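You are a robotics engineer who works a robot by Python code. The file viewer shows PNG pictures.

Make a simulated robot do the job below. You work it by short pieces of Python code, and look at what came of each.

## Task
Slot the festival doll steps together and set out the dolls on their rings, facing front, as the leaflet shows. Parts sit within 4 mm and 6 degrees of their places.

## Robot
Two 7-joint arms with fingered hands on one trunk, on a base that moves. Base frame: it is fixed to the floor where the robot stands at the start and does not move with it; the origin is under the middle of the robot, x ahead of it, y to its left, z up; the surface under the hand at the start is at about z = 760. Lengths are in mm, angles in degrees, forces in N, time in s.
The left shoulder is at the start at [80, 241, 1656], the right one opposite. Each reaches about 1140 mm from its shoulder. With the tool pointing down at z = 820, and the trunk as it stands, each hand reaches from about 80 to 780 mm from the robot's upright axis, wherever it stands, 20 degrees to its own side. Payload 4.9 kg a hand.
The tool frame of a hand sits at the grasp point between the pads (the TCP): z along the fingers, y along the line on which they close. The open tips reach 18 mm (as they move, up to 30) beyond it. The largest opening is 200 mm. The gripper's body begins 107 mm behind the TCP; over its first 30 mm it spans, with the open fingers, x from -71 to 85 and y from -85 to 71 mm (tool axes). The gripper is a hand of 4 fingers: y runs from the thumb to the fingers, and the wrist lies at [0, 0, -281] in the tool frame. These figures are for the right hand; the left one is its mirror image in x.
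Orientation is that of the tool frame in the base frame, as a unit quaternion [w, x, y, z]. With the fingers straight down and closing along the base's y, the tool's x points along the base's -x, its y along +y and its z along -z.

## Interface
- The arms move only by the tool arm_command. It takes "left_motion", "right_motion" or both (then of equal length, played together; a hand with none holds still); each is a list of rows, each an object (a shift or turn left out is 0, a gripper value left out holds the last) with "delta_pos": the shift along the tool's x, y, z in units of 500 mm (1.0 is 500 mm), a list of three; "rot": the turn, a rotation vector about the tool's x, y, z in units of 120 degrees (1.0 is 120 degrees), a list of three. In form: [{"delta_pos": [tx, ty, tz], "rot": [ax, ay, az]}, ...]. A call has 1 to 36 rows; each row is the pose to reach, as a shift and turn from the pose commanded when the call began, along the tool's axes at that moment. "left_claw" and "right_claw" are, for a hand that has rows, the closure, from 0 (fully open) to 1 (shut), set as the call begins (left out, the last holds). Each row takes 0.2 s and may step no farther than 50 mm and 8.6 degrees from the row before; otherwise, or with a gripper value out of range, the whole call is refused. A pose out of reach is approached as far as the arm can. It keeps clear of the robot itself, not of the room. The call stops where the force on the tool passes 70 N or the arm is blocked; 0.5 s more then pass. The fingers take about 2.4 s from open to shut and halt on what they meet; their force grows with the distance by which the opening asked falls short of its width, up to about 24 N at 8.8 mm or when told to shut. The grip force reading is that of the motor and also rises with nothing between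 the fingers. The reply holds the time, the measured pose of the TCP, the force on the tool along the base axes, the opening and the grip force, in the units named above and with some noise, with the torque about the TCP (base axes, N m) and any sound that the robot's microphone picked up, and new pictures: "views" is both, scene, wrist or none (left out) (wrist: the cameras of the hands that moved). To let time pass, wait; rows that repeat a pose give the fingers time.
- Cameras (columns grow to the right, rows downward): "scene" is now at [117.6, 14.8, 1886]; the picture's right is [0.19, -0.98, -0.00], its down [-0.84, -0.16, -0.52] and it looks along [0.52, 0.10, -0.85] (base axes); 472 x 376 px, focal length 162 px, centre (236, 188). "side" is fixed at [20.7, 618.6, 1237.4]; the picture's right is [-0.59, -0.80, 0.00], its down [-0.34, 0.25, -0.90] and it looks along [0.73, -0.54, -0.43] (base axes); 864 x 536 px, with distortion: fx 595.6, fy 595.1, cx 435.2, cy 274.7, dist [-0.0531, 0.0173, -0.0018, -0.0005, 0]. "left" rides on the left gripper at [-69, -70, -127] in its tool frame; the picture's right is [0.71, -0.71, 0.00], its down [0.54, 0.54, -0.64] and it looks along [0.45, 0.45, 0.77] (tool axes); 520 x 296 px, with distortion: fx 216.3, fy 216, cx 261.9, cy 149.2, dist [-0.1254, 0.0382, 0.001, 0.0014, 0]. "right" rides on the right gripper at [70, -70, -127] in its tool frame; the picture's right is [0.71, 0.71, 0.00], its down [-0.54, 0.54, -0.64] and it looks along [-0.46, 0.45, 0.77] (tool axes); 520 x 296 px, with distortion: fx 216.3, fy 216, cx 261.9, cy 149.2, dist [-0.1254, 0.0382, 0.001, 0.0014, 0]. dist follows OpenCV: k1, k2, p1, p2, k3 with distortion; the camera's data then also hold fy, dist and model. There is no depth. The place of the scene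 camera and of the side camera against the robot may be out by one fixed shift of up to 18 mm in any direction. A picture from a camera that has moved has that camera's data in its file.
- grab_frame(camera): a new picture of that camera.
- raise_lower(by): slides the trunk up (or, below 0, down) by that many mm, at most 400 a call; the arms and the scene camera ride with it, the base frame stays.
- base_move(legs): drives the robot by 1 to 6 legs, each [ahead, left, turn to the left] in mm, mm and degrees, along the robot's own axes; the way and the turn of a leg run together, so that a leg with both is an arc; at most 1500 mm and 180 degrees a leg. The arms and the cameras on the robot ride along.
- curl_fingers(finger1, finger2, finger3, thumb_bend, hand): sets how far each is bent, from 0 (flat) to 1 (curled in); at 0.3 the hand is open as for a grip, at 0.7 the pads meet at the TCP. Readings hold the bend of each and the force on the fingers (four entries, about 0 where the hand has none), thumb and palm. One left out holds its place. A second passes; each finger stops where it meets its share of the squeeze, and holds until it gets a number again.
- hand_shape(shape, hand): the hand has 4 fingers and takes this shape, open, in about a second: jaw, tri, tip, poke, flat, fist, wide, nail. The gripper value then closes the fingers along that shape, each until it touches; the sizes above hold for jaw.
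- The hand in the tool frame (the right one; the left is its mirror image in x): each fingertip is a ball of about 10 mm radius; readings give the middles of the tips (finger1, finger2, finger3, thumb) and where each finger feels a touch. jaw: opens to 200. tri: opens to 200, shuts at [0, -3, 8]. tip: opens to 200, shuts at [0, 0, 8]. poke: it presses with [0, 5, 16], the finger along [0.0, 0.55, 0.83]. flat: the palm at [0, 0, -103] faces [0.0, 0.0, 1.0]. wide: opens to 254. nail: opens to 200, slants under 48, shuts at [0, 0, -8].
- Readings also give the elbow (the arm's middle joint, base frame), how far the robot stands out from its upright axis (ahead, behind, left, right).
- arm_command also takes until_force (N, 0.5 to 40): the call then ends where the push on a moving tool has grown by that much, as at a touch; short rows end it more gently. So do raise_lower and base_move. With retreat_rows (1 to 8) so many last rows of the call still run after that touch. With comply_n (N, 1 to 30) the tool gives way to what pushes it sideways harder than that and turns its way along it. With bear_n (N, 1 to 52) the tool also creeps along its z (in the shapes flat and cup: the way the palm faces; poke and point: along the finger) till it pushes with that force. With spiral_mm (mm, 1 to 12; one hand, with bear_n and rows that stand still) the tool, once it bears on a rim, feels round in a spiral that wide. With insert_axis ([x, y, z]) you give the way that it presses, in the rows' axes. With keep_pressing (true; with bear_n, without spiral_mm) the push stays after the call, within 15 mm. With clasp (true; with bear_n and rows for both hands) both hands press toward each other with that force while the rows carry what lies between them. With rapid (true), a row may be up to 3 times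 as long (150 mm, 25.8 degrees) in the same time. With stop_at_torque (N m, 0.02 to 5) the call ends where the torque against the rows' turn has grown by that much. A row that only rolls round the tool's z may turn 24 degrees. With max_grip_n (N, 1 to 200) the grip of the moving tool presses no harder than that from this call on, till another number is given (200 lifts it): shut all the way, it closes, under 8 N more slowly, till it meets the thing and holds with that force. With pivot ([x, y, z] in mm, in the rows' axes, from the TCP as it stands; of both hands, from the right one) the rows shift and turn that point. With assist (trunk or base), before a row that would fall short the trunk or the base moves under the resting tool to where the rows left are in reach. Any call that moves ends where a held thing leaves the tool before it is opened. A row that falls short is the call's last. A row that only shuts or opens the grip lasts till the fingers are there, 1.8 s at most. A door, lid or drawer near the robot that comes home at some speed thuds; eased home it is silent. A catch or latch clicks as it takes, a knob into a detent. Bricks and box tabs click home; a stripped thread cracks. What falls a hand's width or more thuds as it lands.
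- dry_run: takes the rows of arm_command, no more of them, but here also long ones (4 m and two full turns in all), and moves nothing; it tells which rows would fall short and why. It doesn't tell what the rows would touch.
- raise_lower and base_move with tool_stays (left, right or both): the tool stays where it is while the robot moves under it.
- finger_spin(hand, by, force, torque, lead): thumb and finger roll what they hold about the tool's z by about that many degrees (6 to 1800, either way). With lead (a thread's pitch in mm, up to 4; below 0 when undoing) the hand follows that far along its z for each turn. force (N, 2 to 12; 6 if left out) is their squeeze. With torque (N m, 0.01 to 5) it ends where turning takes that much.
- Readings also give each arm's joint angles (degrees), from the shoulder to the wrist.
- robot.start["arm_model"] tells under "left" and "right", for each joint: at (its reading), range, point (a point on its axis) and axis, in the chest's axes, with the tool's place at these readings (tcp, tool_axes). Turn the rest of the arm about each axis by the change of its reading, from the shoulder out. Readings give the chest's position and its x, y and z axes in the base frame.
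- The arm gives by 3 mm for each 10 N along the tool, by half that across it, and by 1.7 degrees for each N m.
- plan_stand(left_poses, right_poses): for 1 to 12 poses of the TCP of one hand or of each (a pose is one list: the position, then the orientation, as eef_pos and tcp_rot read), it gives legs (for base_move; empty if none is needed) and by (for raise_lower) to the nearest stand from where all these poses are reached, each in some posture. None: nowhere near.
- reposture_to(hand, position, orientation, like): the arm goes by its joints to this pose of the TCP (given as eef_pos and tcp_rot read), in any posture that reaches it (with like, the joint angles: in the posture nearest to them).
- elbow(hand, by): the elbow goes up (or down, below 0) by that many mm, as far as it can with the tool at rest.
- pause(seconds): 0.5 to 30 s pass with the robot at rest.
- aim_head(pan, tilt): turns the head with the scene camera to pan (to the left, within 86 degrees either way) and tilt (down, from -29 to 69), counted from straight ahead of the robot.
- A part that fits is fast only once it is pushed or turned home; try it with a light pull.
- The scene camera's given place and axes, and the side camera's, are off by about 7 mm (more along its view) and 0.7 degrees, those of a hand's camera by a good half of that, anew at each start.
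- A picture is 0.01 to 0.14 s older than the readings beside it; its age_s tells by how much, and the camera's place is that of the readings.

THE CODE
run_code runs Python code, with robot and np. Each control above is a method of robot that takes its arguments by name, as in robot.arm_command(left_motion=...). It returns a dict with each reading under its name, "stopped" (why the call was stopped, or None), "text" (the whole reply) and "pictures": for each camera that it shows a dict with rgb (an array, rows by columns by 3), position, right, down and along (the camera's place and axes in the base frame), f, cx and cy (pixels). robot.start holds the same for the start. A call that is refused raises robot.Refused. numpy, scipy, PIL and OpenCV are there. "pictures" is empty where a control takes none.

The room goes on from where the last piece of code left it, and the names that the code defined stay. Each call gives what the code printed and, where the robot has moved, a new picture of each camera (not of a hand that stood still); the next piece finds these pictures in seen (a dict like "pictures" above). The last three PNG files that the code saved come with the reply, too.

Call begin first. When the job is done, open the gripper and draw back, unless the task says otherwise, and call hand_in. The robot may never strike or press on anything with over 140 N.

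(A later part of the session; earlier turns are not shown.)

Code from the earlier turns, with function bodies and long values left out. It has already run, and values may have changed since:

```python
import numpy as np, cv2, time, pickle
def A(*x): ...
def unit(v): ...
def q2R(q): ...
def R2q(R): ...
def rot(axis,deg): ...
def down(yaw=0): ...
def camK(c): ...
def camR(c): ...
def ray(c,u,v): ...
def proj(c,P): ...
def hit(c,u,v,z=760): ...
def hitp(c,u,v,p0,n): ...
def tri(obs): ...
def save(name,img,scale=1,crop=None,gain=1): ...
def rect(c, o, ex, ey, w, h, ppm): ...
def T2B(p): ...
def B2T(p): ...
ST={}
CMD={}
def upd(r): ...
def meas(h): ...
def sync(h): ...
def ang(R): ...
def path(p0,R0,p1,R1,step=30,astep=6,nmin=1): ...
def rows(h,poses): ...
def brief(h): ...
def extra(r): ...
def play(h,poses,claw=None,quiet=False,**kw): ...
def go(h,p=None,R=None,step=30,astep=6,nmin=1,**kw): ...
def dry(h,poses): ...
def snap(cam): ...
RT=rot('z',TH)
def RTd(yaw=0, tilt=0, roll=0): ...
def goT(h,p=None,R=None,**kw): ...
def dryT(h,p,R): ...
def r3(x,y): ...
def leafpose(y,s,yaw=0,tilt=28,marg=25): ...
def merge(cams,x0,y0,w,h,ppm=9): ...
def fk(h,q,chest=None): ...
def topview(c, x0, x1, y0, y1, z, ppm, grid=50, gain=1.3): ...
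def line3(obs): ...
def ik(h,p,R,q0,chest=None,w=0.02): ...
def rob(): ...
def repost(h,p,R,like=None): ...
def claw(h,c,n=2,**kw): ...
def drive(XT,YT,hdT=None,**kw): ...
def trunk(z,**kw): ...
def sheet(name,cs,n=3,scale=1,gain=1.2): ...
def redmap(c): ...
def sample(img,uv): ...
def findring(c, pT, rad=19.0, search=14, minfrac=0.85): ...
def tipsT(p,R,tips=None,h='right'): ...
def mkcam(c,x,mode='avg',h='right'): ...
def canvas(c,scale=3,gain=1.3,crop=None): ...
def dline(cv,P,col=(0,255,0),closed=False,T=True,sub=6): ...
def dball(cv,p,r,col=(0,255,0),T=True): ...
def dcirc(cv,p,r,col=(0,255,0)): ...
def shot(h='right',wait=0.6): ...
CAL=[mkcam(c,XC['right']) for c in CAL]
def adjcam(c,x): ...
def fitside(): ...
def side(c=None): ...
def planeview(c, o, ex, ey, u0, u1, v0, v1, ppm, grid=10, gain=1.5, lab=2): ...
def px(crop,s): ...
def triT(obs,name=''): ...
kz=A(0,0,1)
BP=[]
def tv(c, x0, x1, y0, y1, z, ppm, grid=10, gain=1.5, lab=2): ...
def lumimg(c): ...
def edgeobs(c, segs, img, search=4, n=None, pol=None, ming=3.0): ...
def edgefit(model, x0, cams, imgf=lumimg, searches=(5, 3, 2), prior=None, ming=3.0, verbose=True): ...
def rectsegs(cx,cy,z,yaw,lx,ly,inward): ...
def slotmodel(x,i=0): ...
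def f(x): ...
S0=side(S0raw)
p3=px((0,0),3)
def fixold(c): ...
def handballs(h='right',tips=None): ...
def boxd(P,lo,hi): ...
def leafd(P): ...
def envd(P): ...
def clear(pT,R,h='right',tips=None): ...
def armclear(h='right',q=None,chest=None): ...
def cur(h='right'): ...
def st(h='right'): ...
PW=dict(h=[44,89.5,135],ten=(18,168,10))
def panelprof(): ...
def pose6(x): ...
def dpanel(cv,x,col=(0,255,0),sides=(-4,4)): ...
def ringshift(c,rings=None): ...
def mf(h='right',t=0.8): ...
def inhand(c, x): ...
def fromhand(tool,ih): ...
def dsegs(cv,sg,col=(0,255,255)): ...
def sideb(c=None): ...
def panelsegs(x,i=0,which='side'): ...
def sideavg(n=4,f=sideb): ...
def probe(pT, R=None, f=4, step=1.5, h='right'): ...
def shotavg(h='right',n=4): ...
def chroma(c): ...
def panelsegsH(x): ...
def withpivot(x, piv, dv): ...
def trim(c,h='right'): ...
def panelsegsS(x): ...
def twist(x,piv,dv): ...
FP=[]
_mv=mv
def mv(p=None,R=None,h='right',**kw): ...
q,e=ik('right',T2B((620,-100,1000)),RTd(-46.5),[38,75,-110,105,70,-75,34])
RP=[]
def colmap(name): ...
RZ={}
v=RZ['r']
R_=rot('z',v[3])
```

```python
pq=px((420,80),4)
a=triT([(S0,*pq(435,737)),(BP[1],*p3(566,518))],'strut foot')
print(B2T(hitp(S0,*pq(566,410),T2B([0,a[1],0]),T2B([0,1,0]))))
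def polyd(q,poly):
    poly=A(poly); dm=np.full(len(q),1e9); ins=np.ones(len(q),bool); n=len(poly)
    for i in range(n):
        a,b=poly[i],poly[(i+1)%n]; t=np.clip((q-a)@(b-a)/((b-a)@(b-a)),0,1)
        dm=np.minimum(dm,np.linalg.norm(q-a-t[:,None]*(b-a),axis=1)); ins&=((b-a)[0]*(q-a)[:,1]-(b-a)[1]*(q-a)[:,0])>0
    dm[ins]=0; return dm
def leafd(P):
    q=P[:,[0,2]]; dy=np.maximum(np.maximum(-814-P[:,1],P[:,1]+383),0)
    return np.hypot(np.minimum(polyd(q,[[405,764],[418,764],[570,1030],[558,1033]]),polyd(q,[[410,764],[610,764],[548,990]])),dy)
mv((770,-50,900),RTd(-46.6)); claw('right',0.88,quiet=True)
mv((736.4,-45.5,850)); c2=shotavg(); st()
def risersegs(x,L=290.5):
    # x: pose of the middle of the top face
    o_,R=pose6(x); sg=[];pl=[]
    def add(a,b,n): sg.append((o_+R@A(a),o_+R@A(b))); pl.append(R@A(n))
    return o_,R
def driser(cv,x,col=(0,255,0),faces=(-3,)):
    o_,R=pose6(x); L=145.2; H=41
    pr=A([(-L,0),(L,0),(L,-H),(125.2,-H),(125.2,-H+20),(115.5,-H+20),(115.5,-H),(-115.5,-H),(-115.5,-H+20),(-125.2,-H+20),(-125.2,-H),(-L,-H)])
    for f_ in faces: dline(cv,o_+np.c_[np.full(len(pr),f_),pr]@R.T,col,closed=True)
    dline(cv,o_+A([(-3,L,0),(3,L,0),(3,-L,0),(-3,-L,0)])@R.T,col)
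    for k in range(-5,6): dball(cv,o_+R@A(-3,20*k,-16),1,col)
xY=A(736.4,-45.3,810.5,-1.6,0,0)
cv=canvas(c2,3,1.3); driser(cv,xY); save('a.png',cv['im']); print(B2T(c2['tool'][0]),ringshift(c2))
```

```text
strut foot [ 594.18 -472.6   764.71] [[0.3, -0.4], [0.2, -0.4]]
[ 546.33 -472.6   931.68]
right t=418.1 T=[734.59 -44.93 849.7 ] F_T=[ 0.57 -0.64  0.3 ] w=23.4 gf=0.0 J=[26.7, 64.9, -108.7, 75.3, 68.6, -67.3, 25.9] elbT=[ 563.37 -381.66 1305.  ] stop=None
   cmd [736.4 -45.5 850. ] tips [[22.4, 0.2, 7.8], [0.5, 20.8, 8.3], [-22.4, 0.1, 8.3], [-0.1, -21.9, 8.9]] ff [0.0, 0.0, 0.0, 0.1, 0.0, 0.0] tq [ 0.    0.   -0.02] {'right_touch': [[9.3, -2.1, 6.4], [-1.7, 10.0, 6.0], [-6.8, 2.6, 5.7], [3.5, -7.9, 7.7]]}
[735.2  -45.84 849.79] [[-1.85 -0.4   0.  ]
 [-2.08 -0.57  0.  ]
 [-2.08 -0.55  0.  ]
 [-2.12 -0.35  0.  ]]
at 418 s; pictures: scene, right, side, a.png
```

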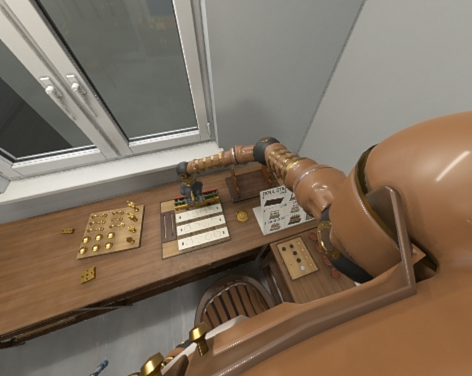

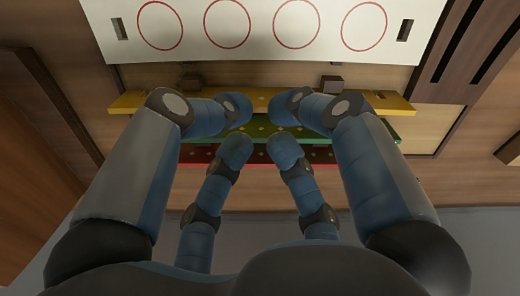

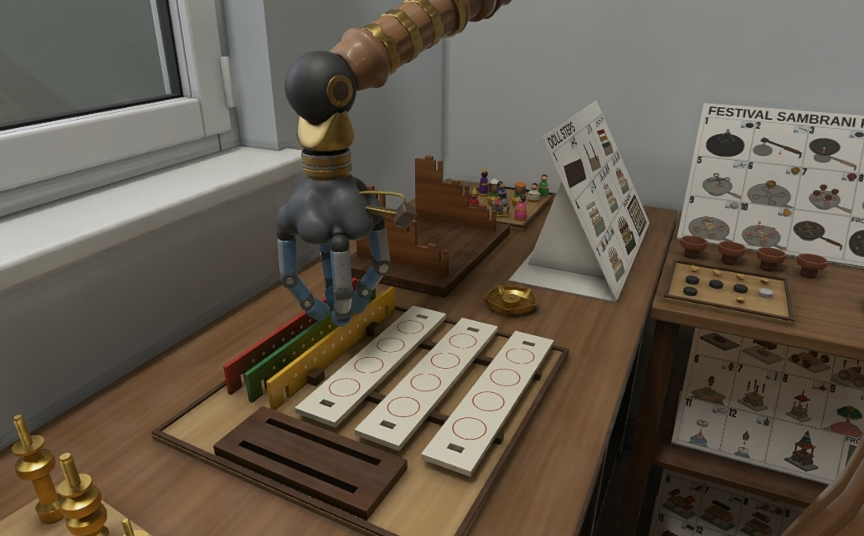

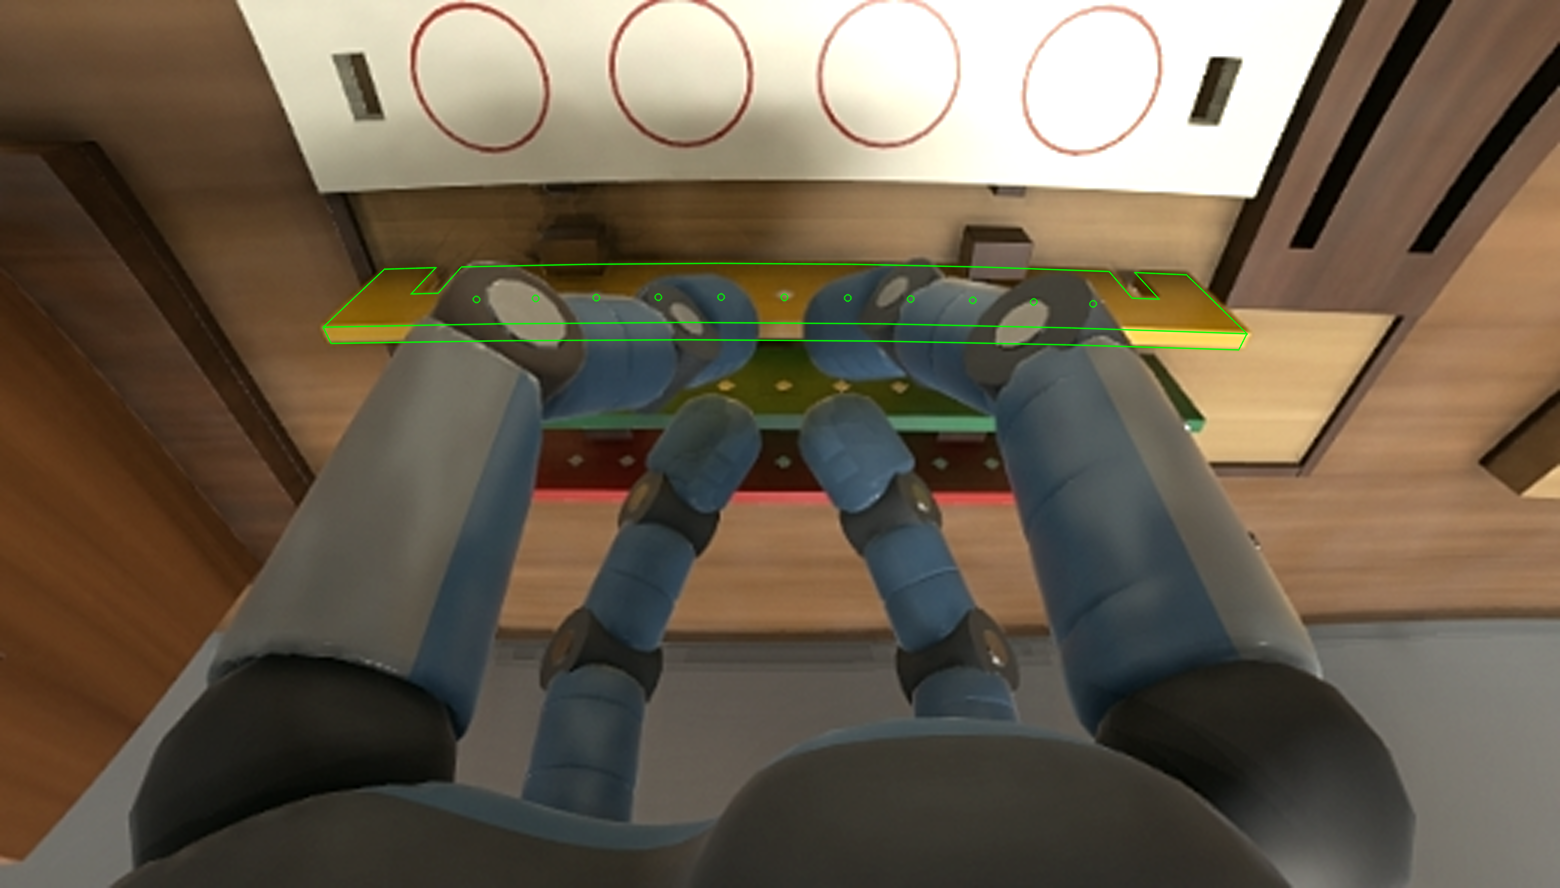

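```python
mv((736.0,-45.2,830)); mf(t=.5)
hit_=probe((736.0,-45.2,810),f=2.5,step=2); print(ST['right_finger forces'])
c=shot(); save('a.png',snap('side'),6,(270,250,420,400),gain=1.5)
```

```text
probe HIT [736.48 -46.27 811.  ] F [ 0.65 -0.69 -0.1 ] tq [-0.05 -0.01 -0.01] []
[0.0, 0.0, 0.0, 0.0, 0.0, 0.0]
at 423 s; pictures: scene, right, side, a.png
```

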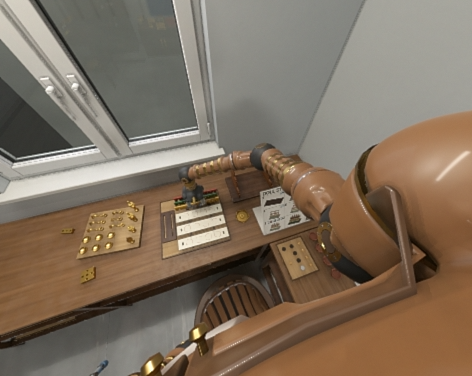

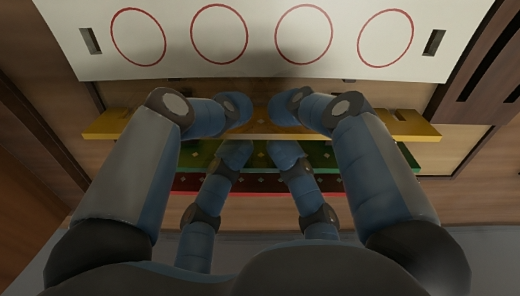

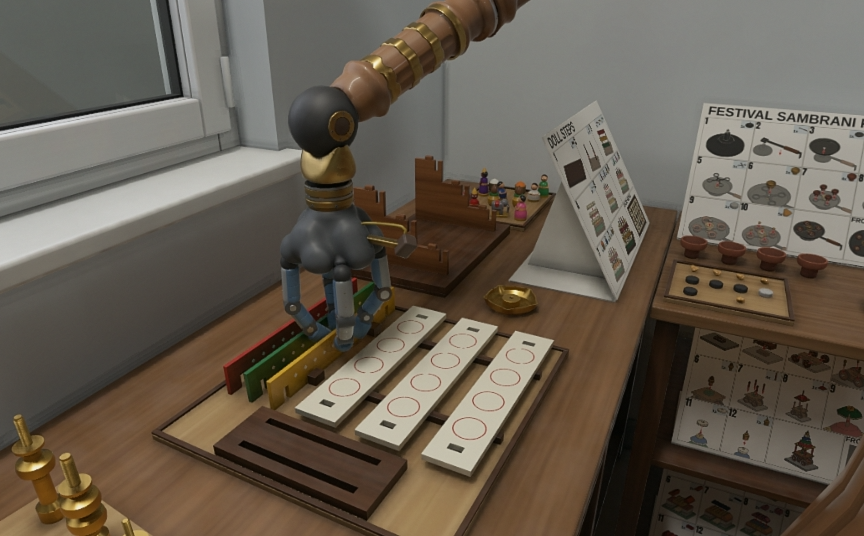

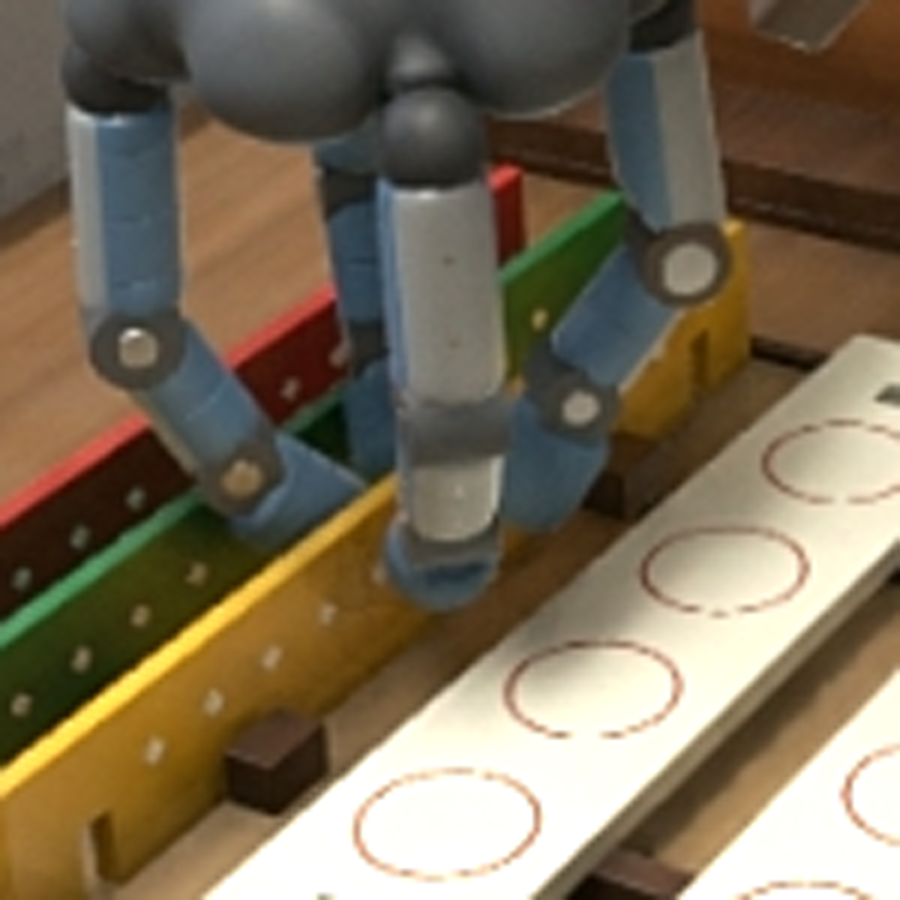

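```python
r=claw('right',1.0,n=4,max_grip_n=16,quiet=True); st(); print(mf(t=.5))
cg=shot()
probe(cur()+A(0,0,20),f=8,step=3); print(mf(t=.5))
mv(cur()+A(0,0,45),step=10)
cR=shotavg(); sR=sideavg(f=side); st()
IH=inhand(cg,xY); x=fromhand(cR['tool'],IH); print(x)
cv=canvas(cR,3,1.5); driser(cv,x); save('a.png',cv['im'])
cv=canvas(sR,7,1.4,(250,230,410,380)); driser(cv,x); save('b.png',cv['im'])
```

```text
right t=424.4 T=[736.57 -46.32 810.9 ] F_T=[ 1.09  0.55 -0.1 ] w=12.8 gf=16.4 J=[24.8, 62.3, -109.5, 70.0, 68.1, -64.3, 23.9] elbT=[ 555.34 -368.22 1288.8 ] stop=None
   cmd [736.  -45.2 811. ] tips [[12.2, -1.4, 5.9], [-1.7, 13.1, 6.7], [-13.2, 1.0, 7.2], [0.1, -14.1, 7.1]] ff [12.6, 14.6, 14.8, 0.1, 14.1, 0.0] tq [ 0.01 -0.04 -0.03] {'right_touch': [[7.3, 0.6, 5.6], [1.6, 8.3, 6.8], [-8.3, -0.4, 7.4], [-3.8, -8.9, 7.8]]}
[ 0.84 -0.5  -0.55]
probe free [735.65 -45.49 830.3 ] F [ 0.12 -0.41 -0.6 ] tq [ 0.02  0.02 -0.02] []
[-0.21  0.17 -0.54]
right t=430.1 T=[735.77 -46.12 875.8 ] F_T=[-0.08  0.27 -0.4 ] w=13.0 gf=16.3 J=[27.7, 66.6, -107.9, 78.4, 69.2, -69.3, 27.1] elbT=[ 570.64 -391.19 1319.5 ] stop=None
   cmd [736.  -45.2 876. ] tips [[11.7, -1.2, 5.6], [-1.1, 12.6, 6.0], [-12.9, 1.3, 6.9], [0.0, -12.2, 6.1]] ff [17.3, 17.7, 18.9, 0.0, 18.6, 0.1] tq [0.   0.   0.02] {'right_touch': [[8.6, 2.7, 5.7], [2.9, 7.9, 7.4], [-7.8, -2.6, 6.8], [-3.7, -8.8, 5.5]]}
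[736.14 -45.2  875.15  -1.6    0.06  -0.04]
at 430 s; pictures: scene, right, side, a.png, b.png
```

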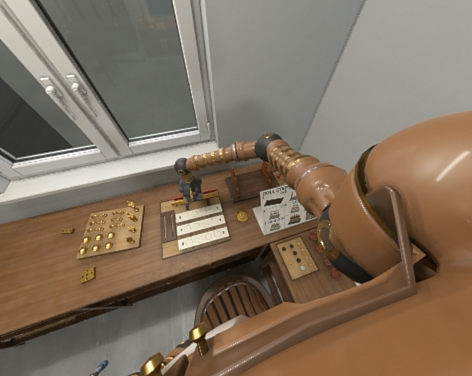

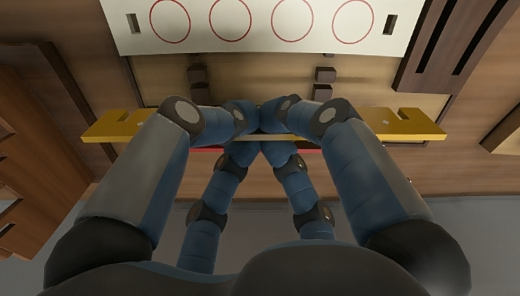

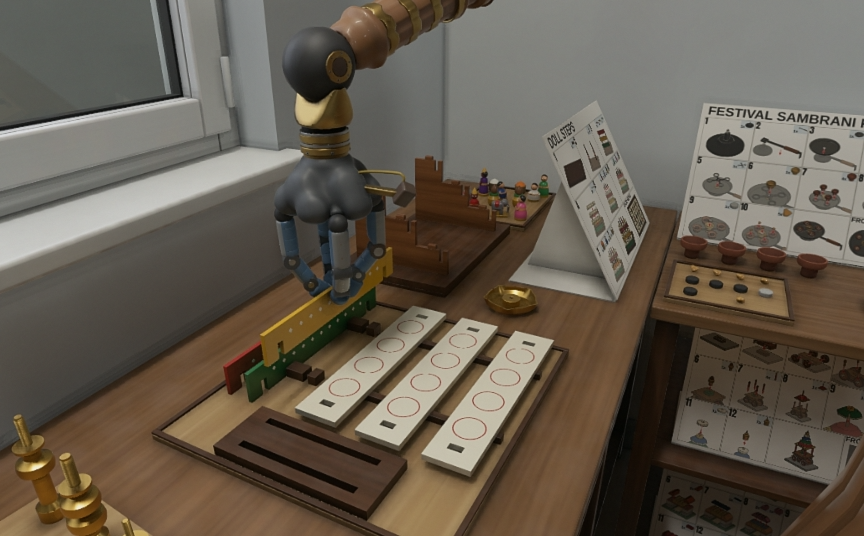

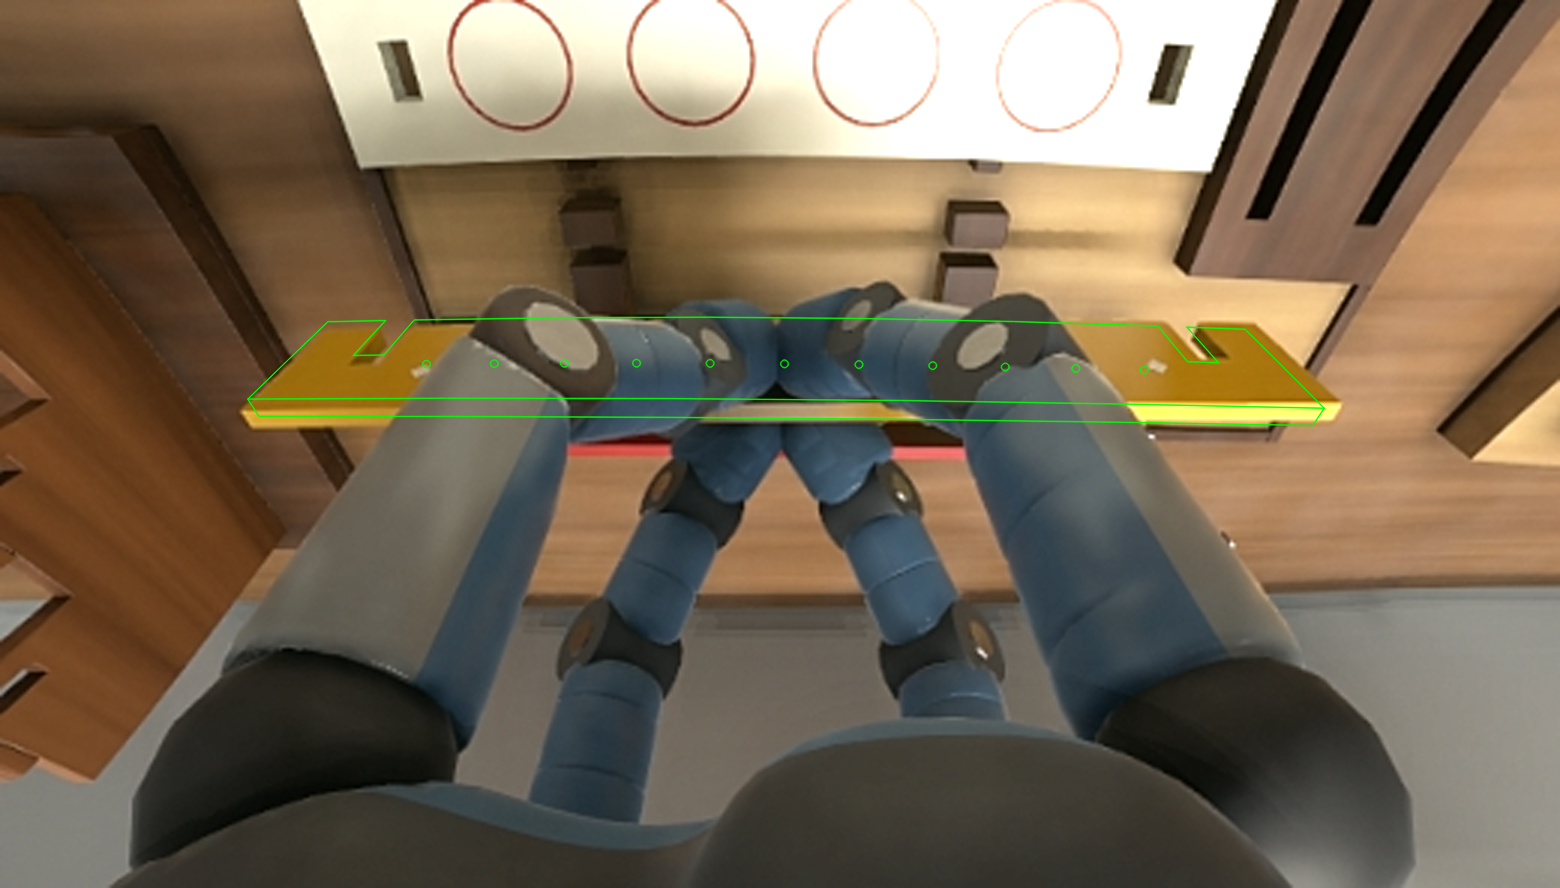

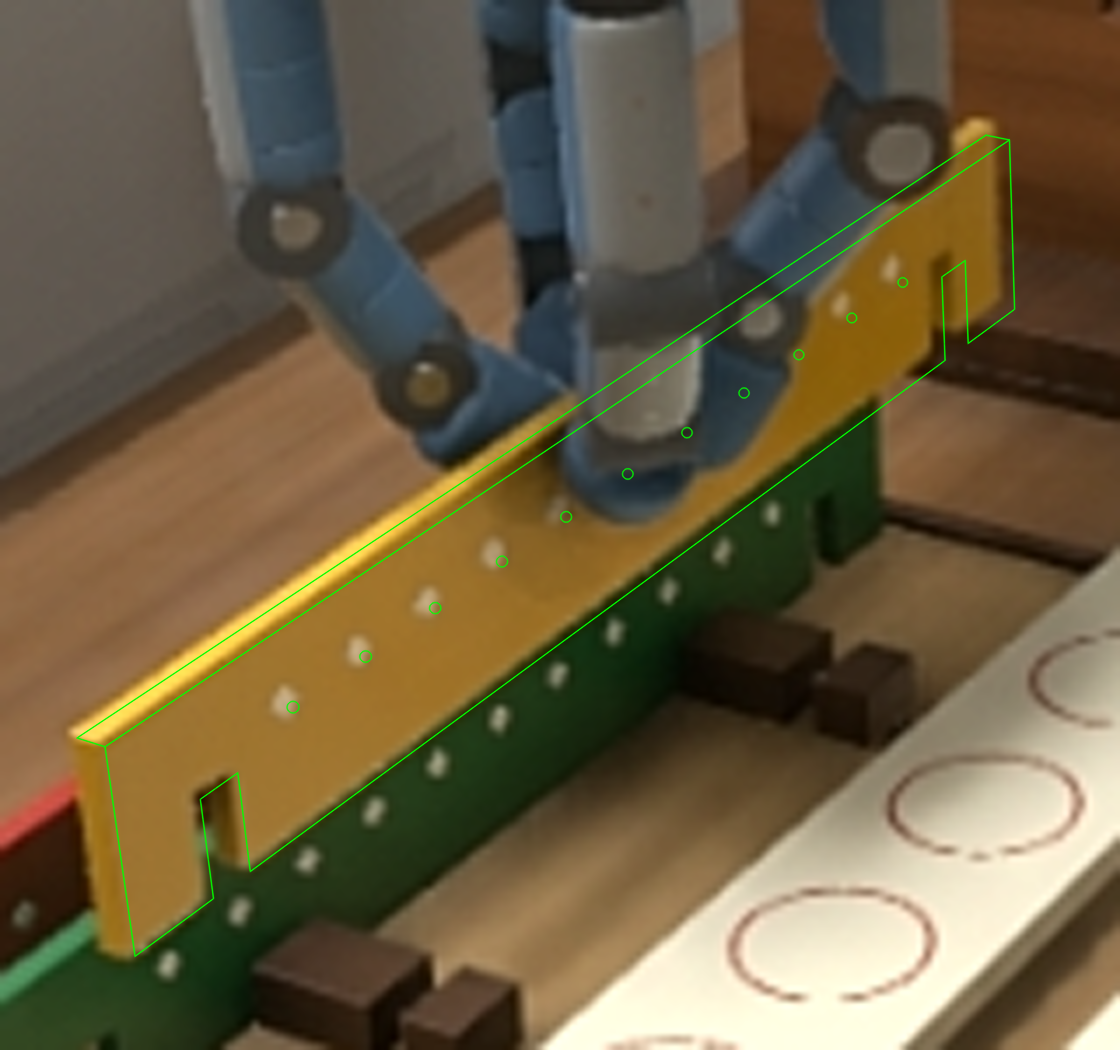

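```python
def risersegsH(x):
    o_,R=pose6(x); sg=[];pl=[]; L=145.2;H=41
    def add(a,b,n): sg.append((o_+R@A(a),o_+R@A(b))); pl.append(R@A(n))
    for s in(-1,1):
        add((-3,s*L,-2),(-3,s*L,-H+2),(0,-s,0))
        add((-3,s*127,-H),(-3,s*143,-H),(0,0,1)); add((-3,s*100,-H),(-3,s*114,-H),(0,0,1))
        add((3,s*118,0),(3,s*143,0),(-1,0,0))
        add((-3,s*115.5,-H+2),(-3,s*115.5,-H+18),(0,-s,0))
    return sg,pl
def risersegsS(x):
    o_,R=pose6(x); sg=[];pl=[]; L=145.2;H=41
    def add(a,b,n): sg.append((o_+R@A(a),o_+R@A(b))); pl.append(R@A(n))
    add((3,143,0),(3,50,0),(-1,0,0)); add((-3,112,-H),(-3,-112,-H),(0,0,1)); add((3,L,-2),(3,L,-H+2),(-1,0,0)); add((-3,-L,-2),(-3,-L,-H+2),(0,1,0))
    add((-3,127,-H),(-3,143,-H),(0,0,1))
    return sg,pl
def satmap(nm):
    def f(c):
        im=c['rgb'].astype(np.float32)+4; R,G,B=im[...,0],im[...,1],im[...,2]
        return {'y':100*(G-B)/(R+G+B)*2,'g':100*(G-R)/(R+G+B)*2,'r':100*(R-G)/(R+G+B)*2}[nm]
    return f
def fitriser(nm,x,ch,cs=None,prior=(4,4,4,2,3,2)):
    cams=[ch]+([cs] if cs is not None else [])
    dv=edgefit(lambda v,i:(risersegsH,risersegsS)[i](x+v),np.zeros(6),cams,imgf=satmap(nm),searches=(5,3,2),prior=prior)
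    return x+dv
xh=fitriser('y',x,cR); xs=fitriser('y',x,cR,sR); print(x,xh,xs,sep='\n')
IH=inhand(cR,xh); print(IH[0])
def toolfor(xT,ih):
    o_,R=pose6(xT); Rt=RT@R@ih[1].T; return B2T(T2B(o_)-Rt@ih[0]),Rt
def risergoal(k,dz=0): return A(698.6+62*k+11.75,-449.4,781.1+PW['h'][k]+dz,0.08,0,0)
p,R=toolfor(risergoal(1,53),IH); print(p)
mv((740,-45,990)); mv((p[0],p[1],990),R); mv(p,R,step=15)
c1_=shotavg(); sB=sideavg(); x=fromhand(c1_['tool'],IH); xh=fitriser('y',x,c1_); xs=fitriser('y',x,c1_,sB); print(x,xh,xs,sep='\n')
PL=A(698.6,-329.07,781.1,0.08,0,0); PR=A(698.6,-569.8,781.1,0.08,0,0)
cv=canvas(c1_,3,1.8); driser(cv,xh); dpanel(cv,PL,(0,255,255)); dpanel(cv,PR,(0,255,255)); save('a.png',cv['im'])
cv=canvas(sB,8,1.6,(345,140,505,280)); driser(cv,xh); dpanel(cv,PL,(0,255,255),sides=(4,)); dpanel(cv,PR,(0,255,255),sides=(4,)); save('b.png',cv['im'])
```

```text
fit [-1.48 -1.8  -0.06  1.34 -0.53  2.27] [(53, 0.25)]
fit [-2.03  1.97 -0.83  0.43 -2.16  0.31] [(56, 0.19), (60, 0.25)]
[736.14 -45.2  875.15  -1.6    0.06  -0.04]
[734.66 -47.   875.09  -0.26  -0.47   2.23]
[734.11 -43.23 874.32  -1.17  -2.1    0.28]
[-0.3  -1.22  0.66]
[ 773.03 -448.32  924.2 ]
fit [-0.15  1.57  3.48 -0.05  1.1  -1.53] [(57, 0.17)]
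fit [ 0.12  1.68 -0.06 -0.19  1.42 -0.38] [(44, 0.26), (32, 0.36)]
[ 773.16 -449.29  923.43   -0.01    0.08    0.02]
[ 773.01 -447.72  926.91   -0.06    1.18   -1.51]
[ 773.28 -447.61  923.37   -0.2     1.51   -0.36]
at 438 s; pictures: scene, right, side, a.png, b.png
```

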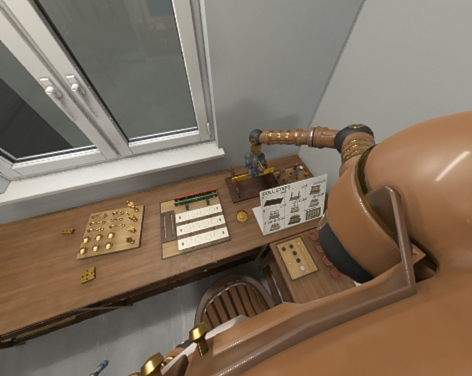

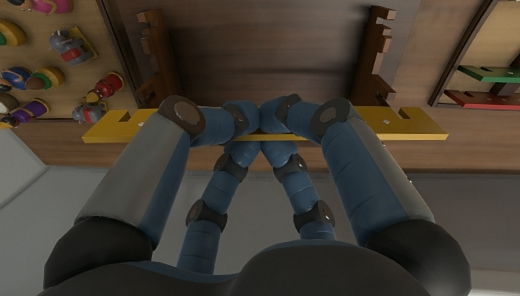

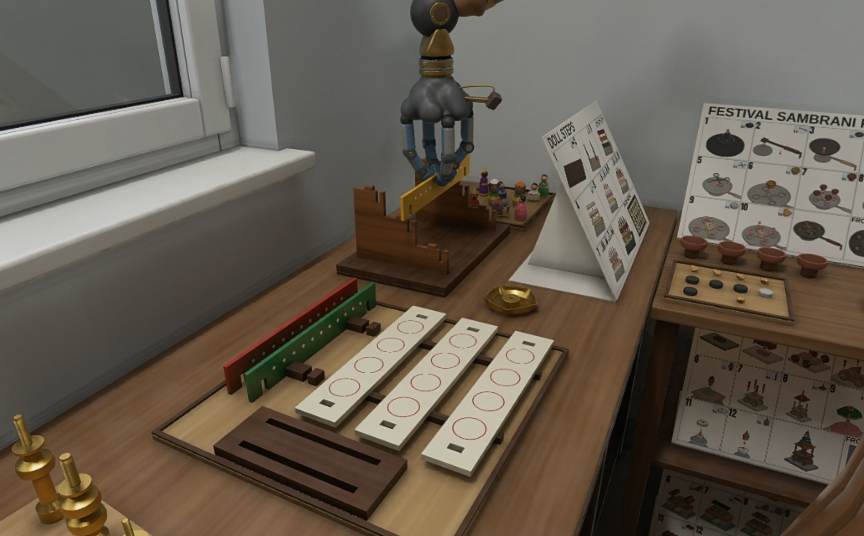

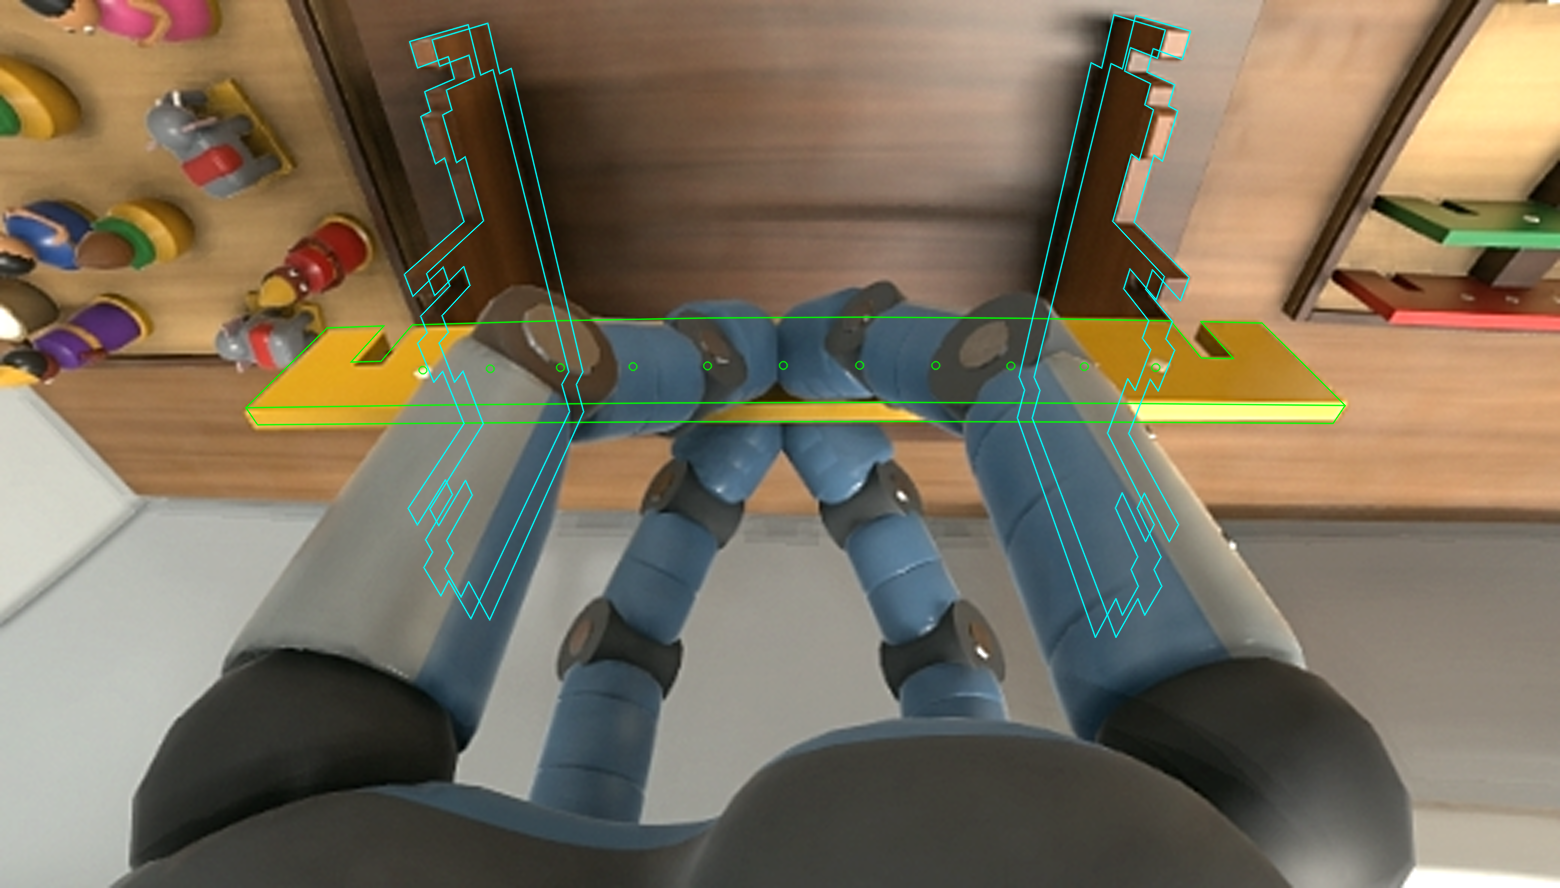

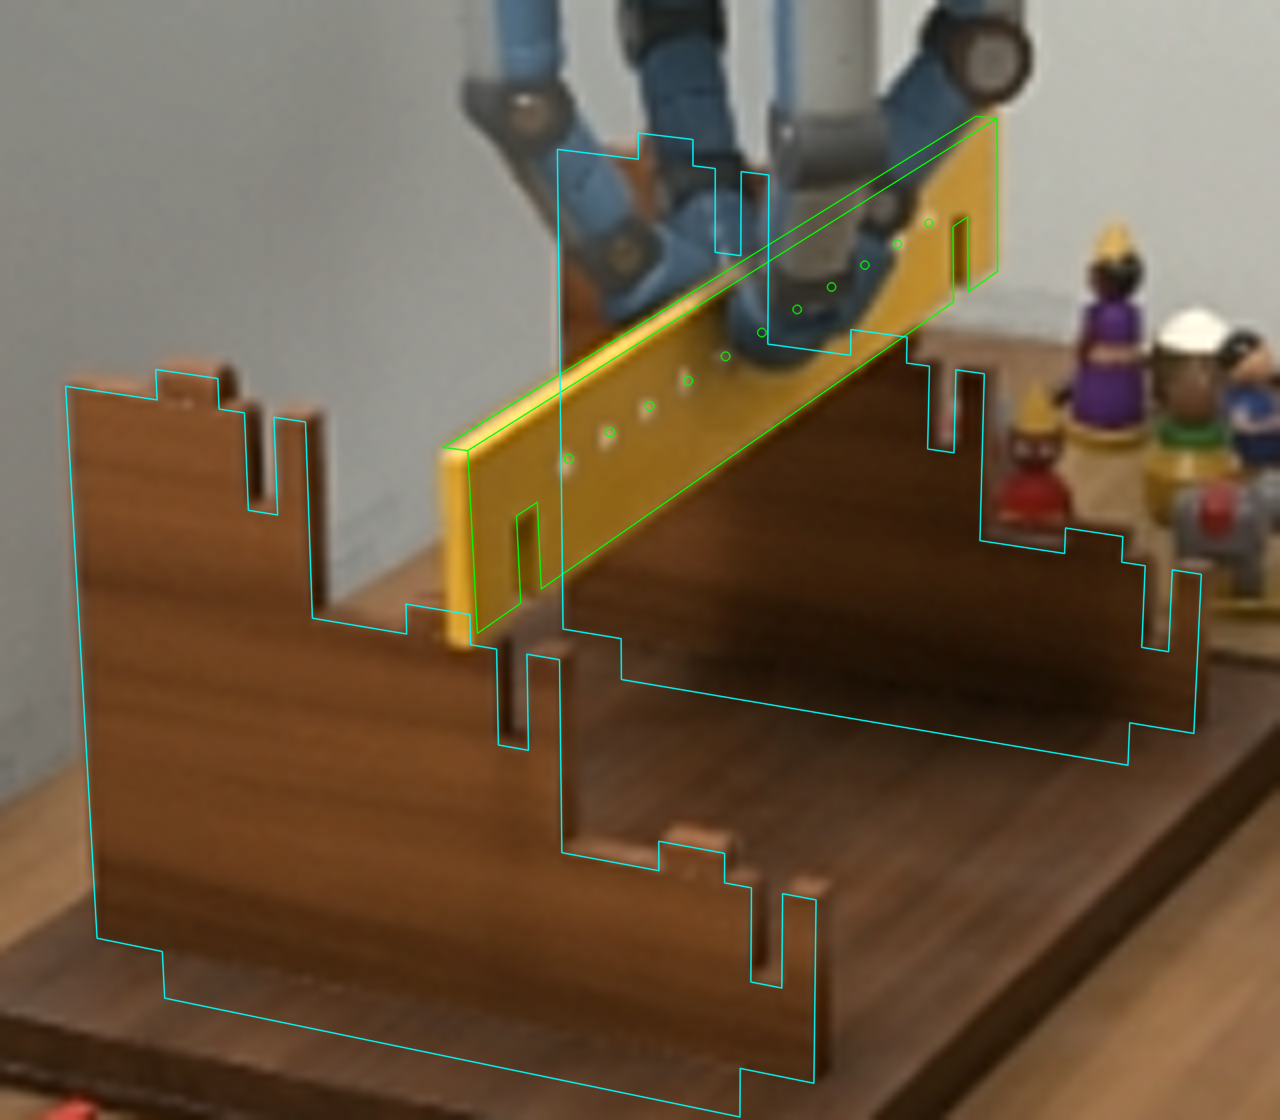

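```python
mv(cur()+A(0,-1.7,-9.5),step=3)
c1_=shotavg(); sB=sideavg(); x=fromhand(c1_['tool'],IH); xh=fitriser('y',x,c1_); xs=fitriser('y',x,c1_,sB); print(x,xh,xs,sep='\n')
def ends(c,x,name='a.png',g=2.0,row=(70,150)):
    out=[]
    for crop in((75,row[0],175,row[1]),(350,row[0],450,row[1])):
        cv=canvas(c,7,g,crop); im0=cv['im'].copy(); driser(cv,x); dpanel(cv,PL,(0,255,255)); dpanel(cv,PR,(0,255,255)); out.append(np.vstack([im0,cv['im']]))
    save(name,np.hstack(out))
ends(c1_,xs)
cv=canvas(sB,8,1.6,(345,140,505,280)); driser(cv,xs); save('b.png',cv['im'])
```

```text
fit [-0.19  0.98  0.32  0.04  1.64 -0.15] [(46, 0.28)]
fit [-0.57  4.9  -1.19 -0.74 -0.56 -2.03] [(48, 0.18), (42, 0.25)]
[ 772.36 -450.7   913.78   -0.02    0.12    0.09]
[ 772.17 -449.72  914.1     0.02    1.76   -0.07]
[ 771.79 -445.8   912.59   -0.76   -0.44   -1.95]
at 439 s; pictures: scene, right, side, a.png, b.png
```

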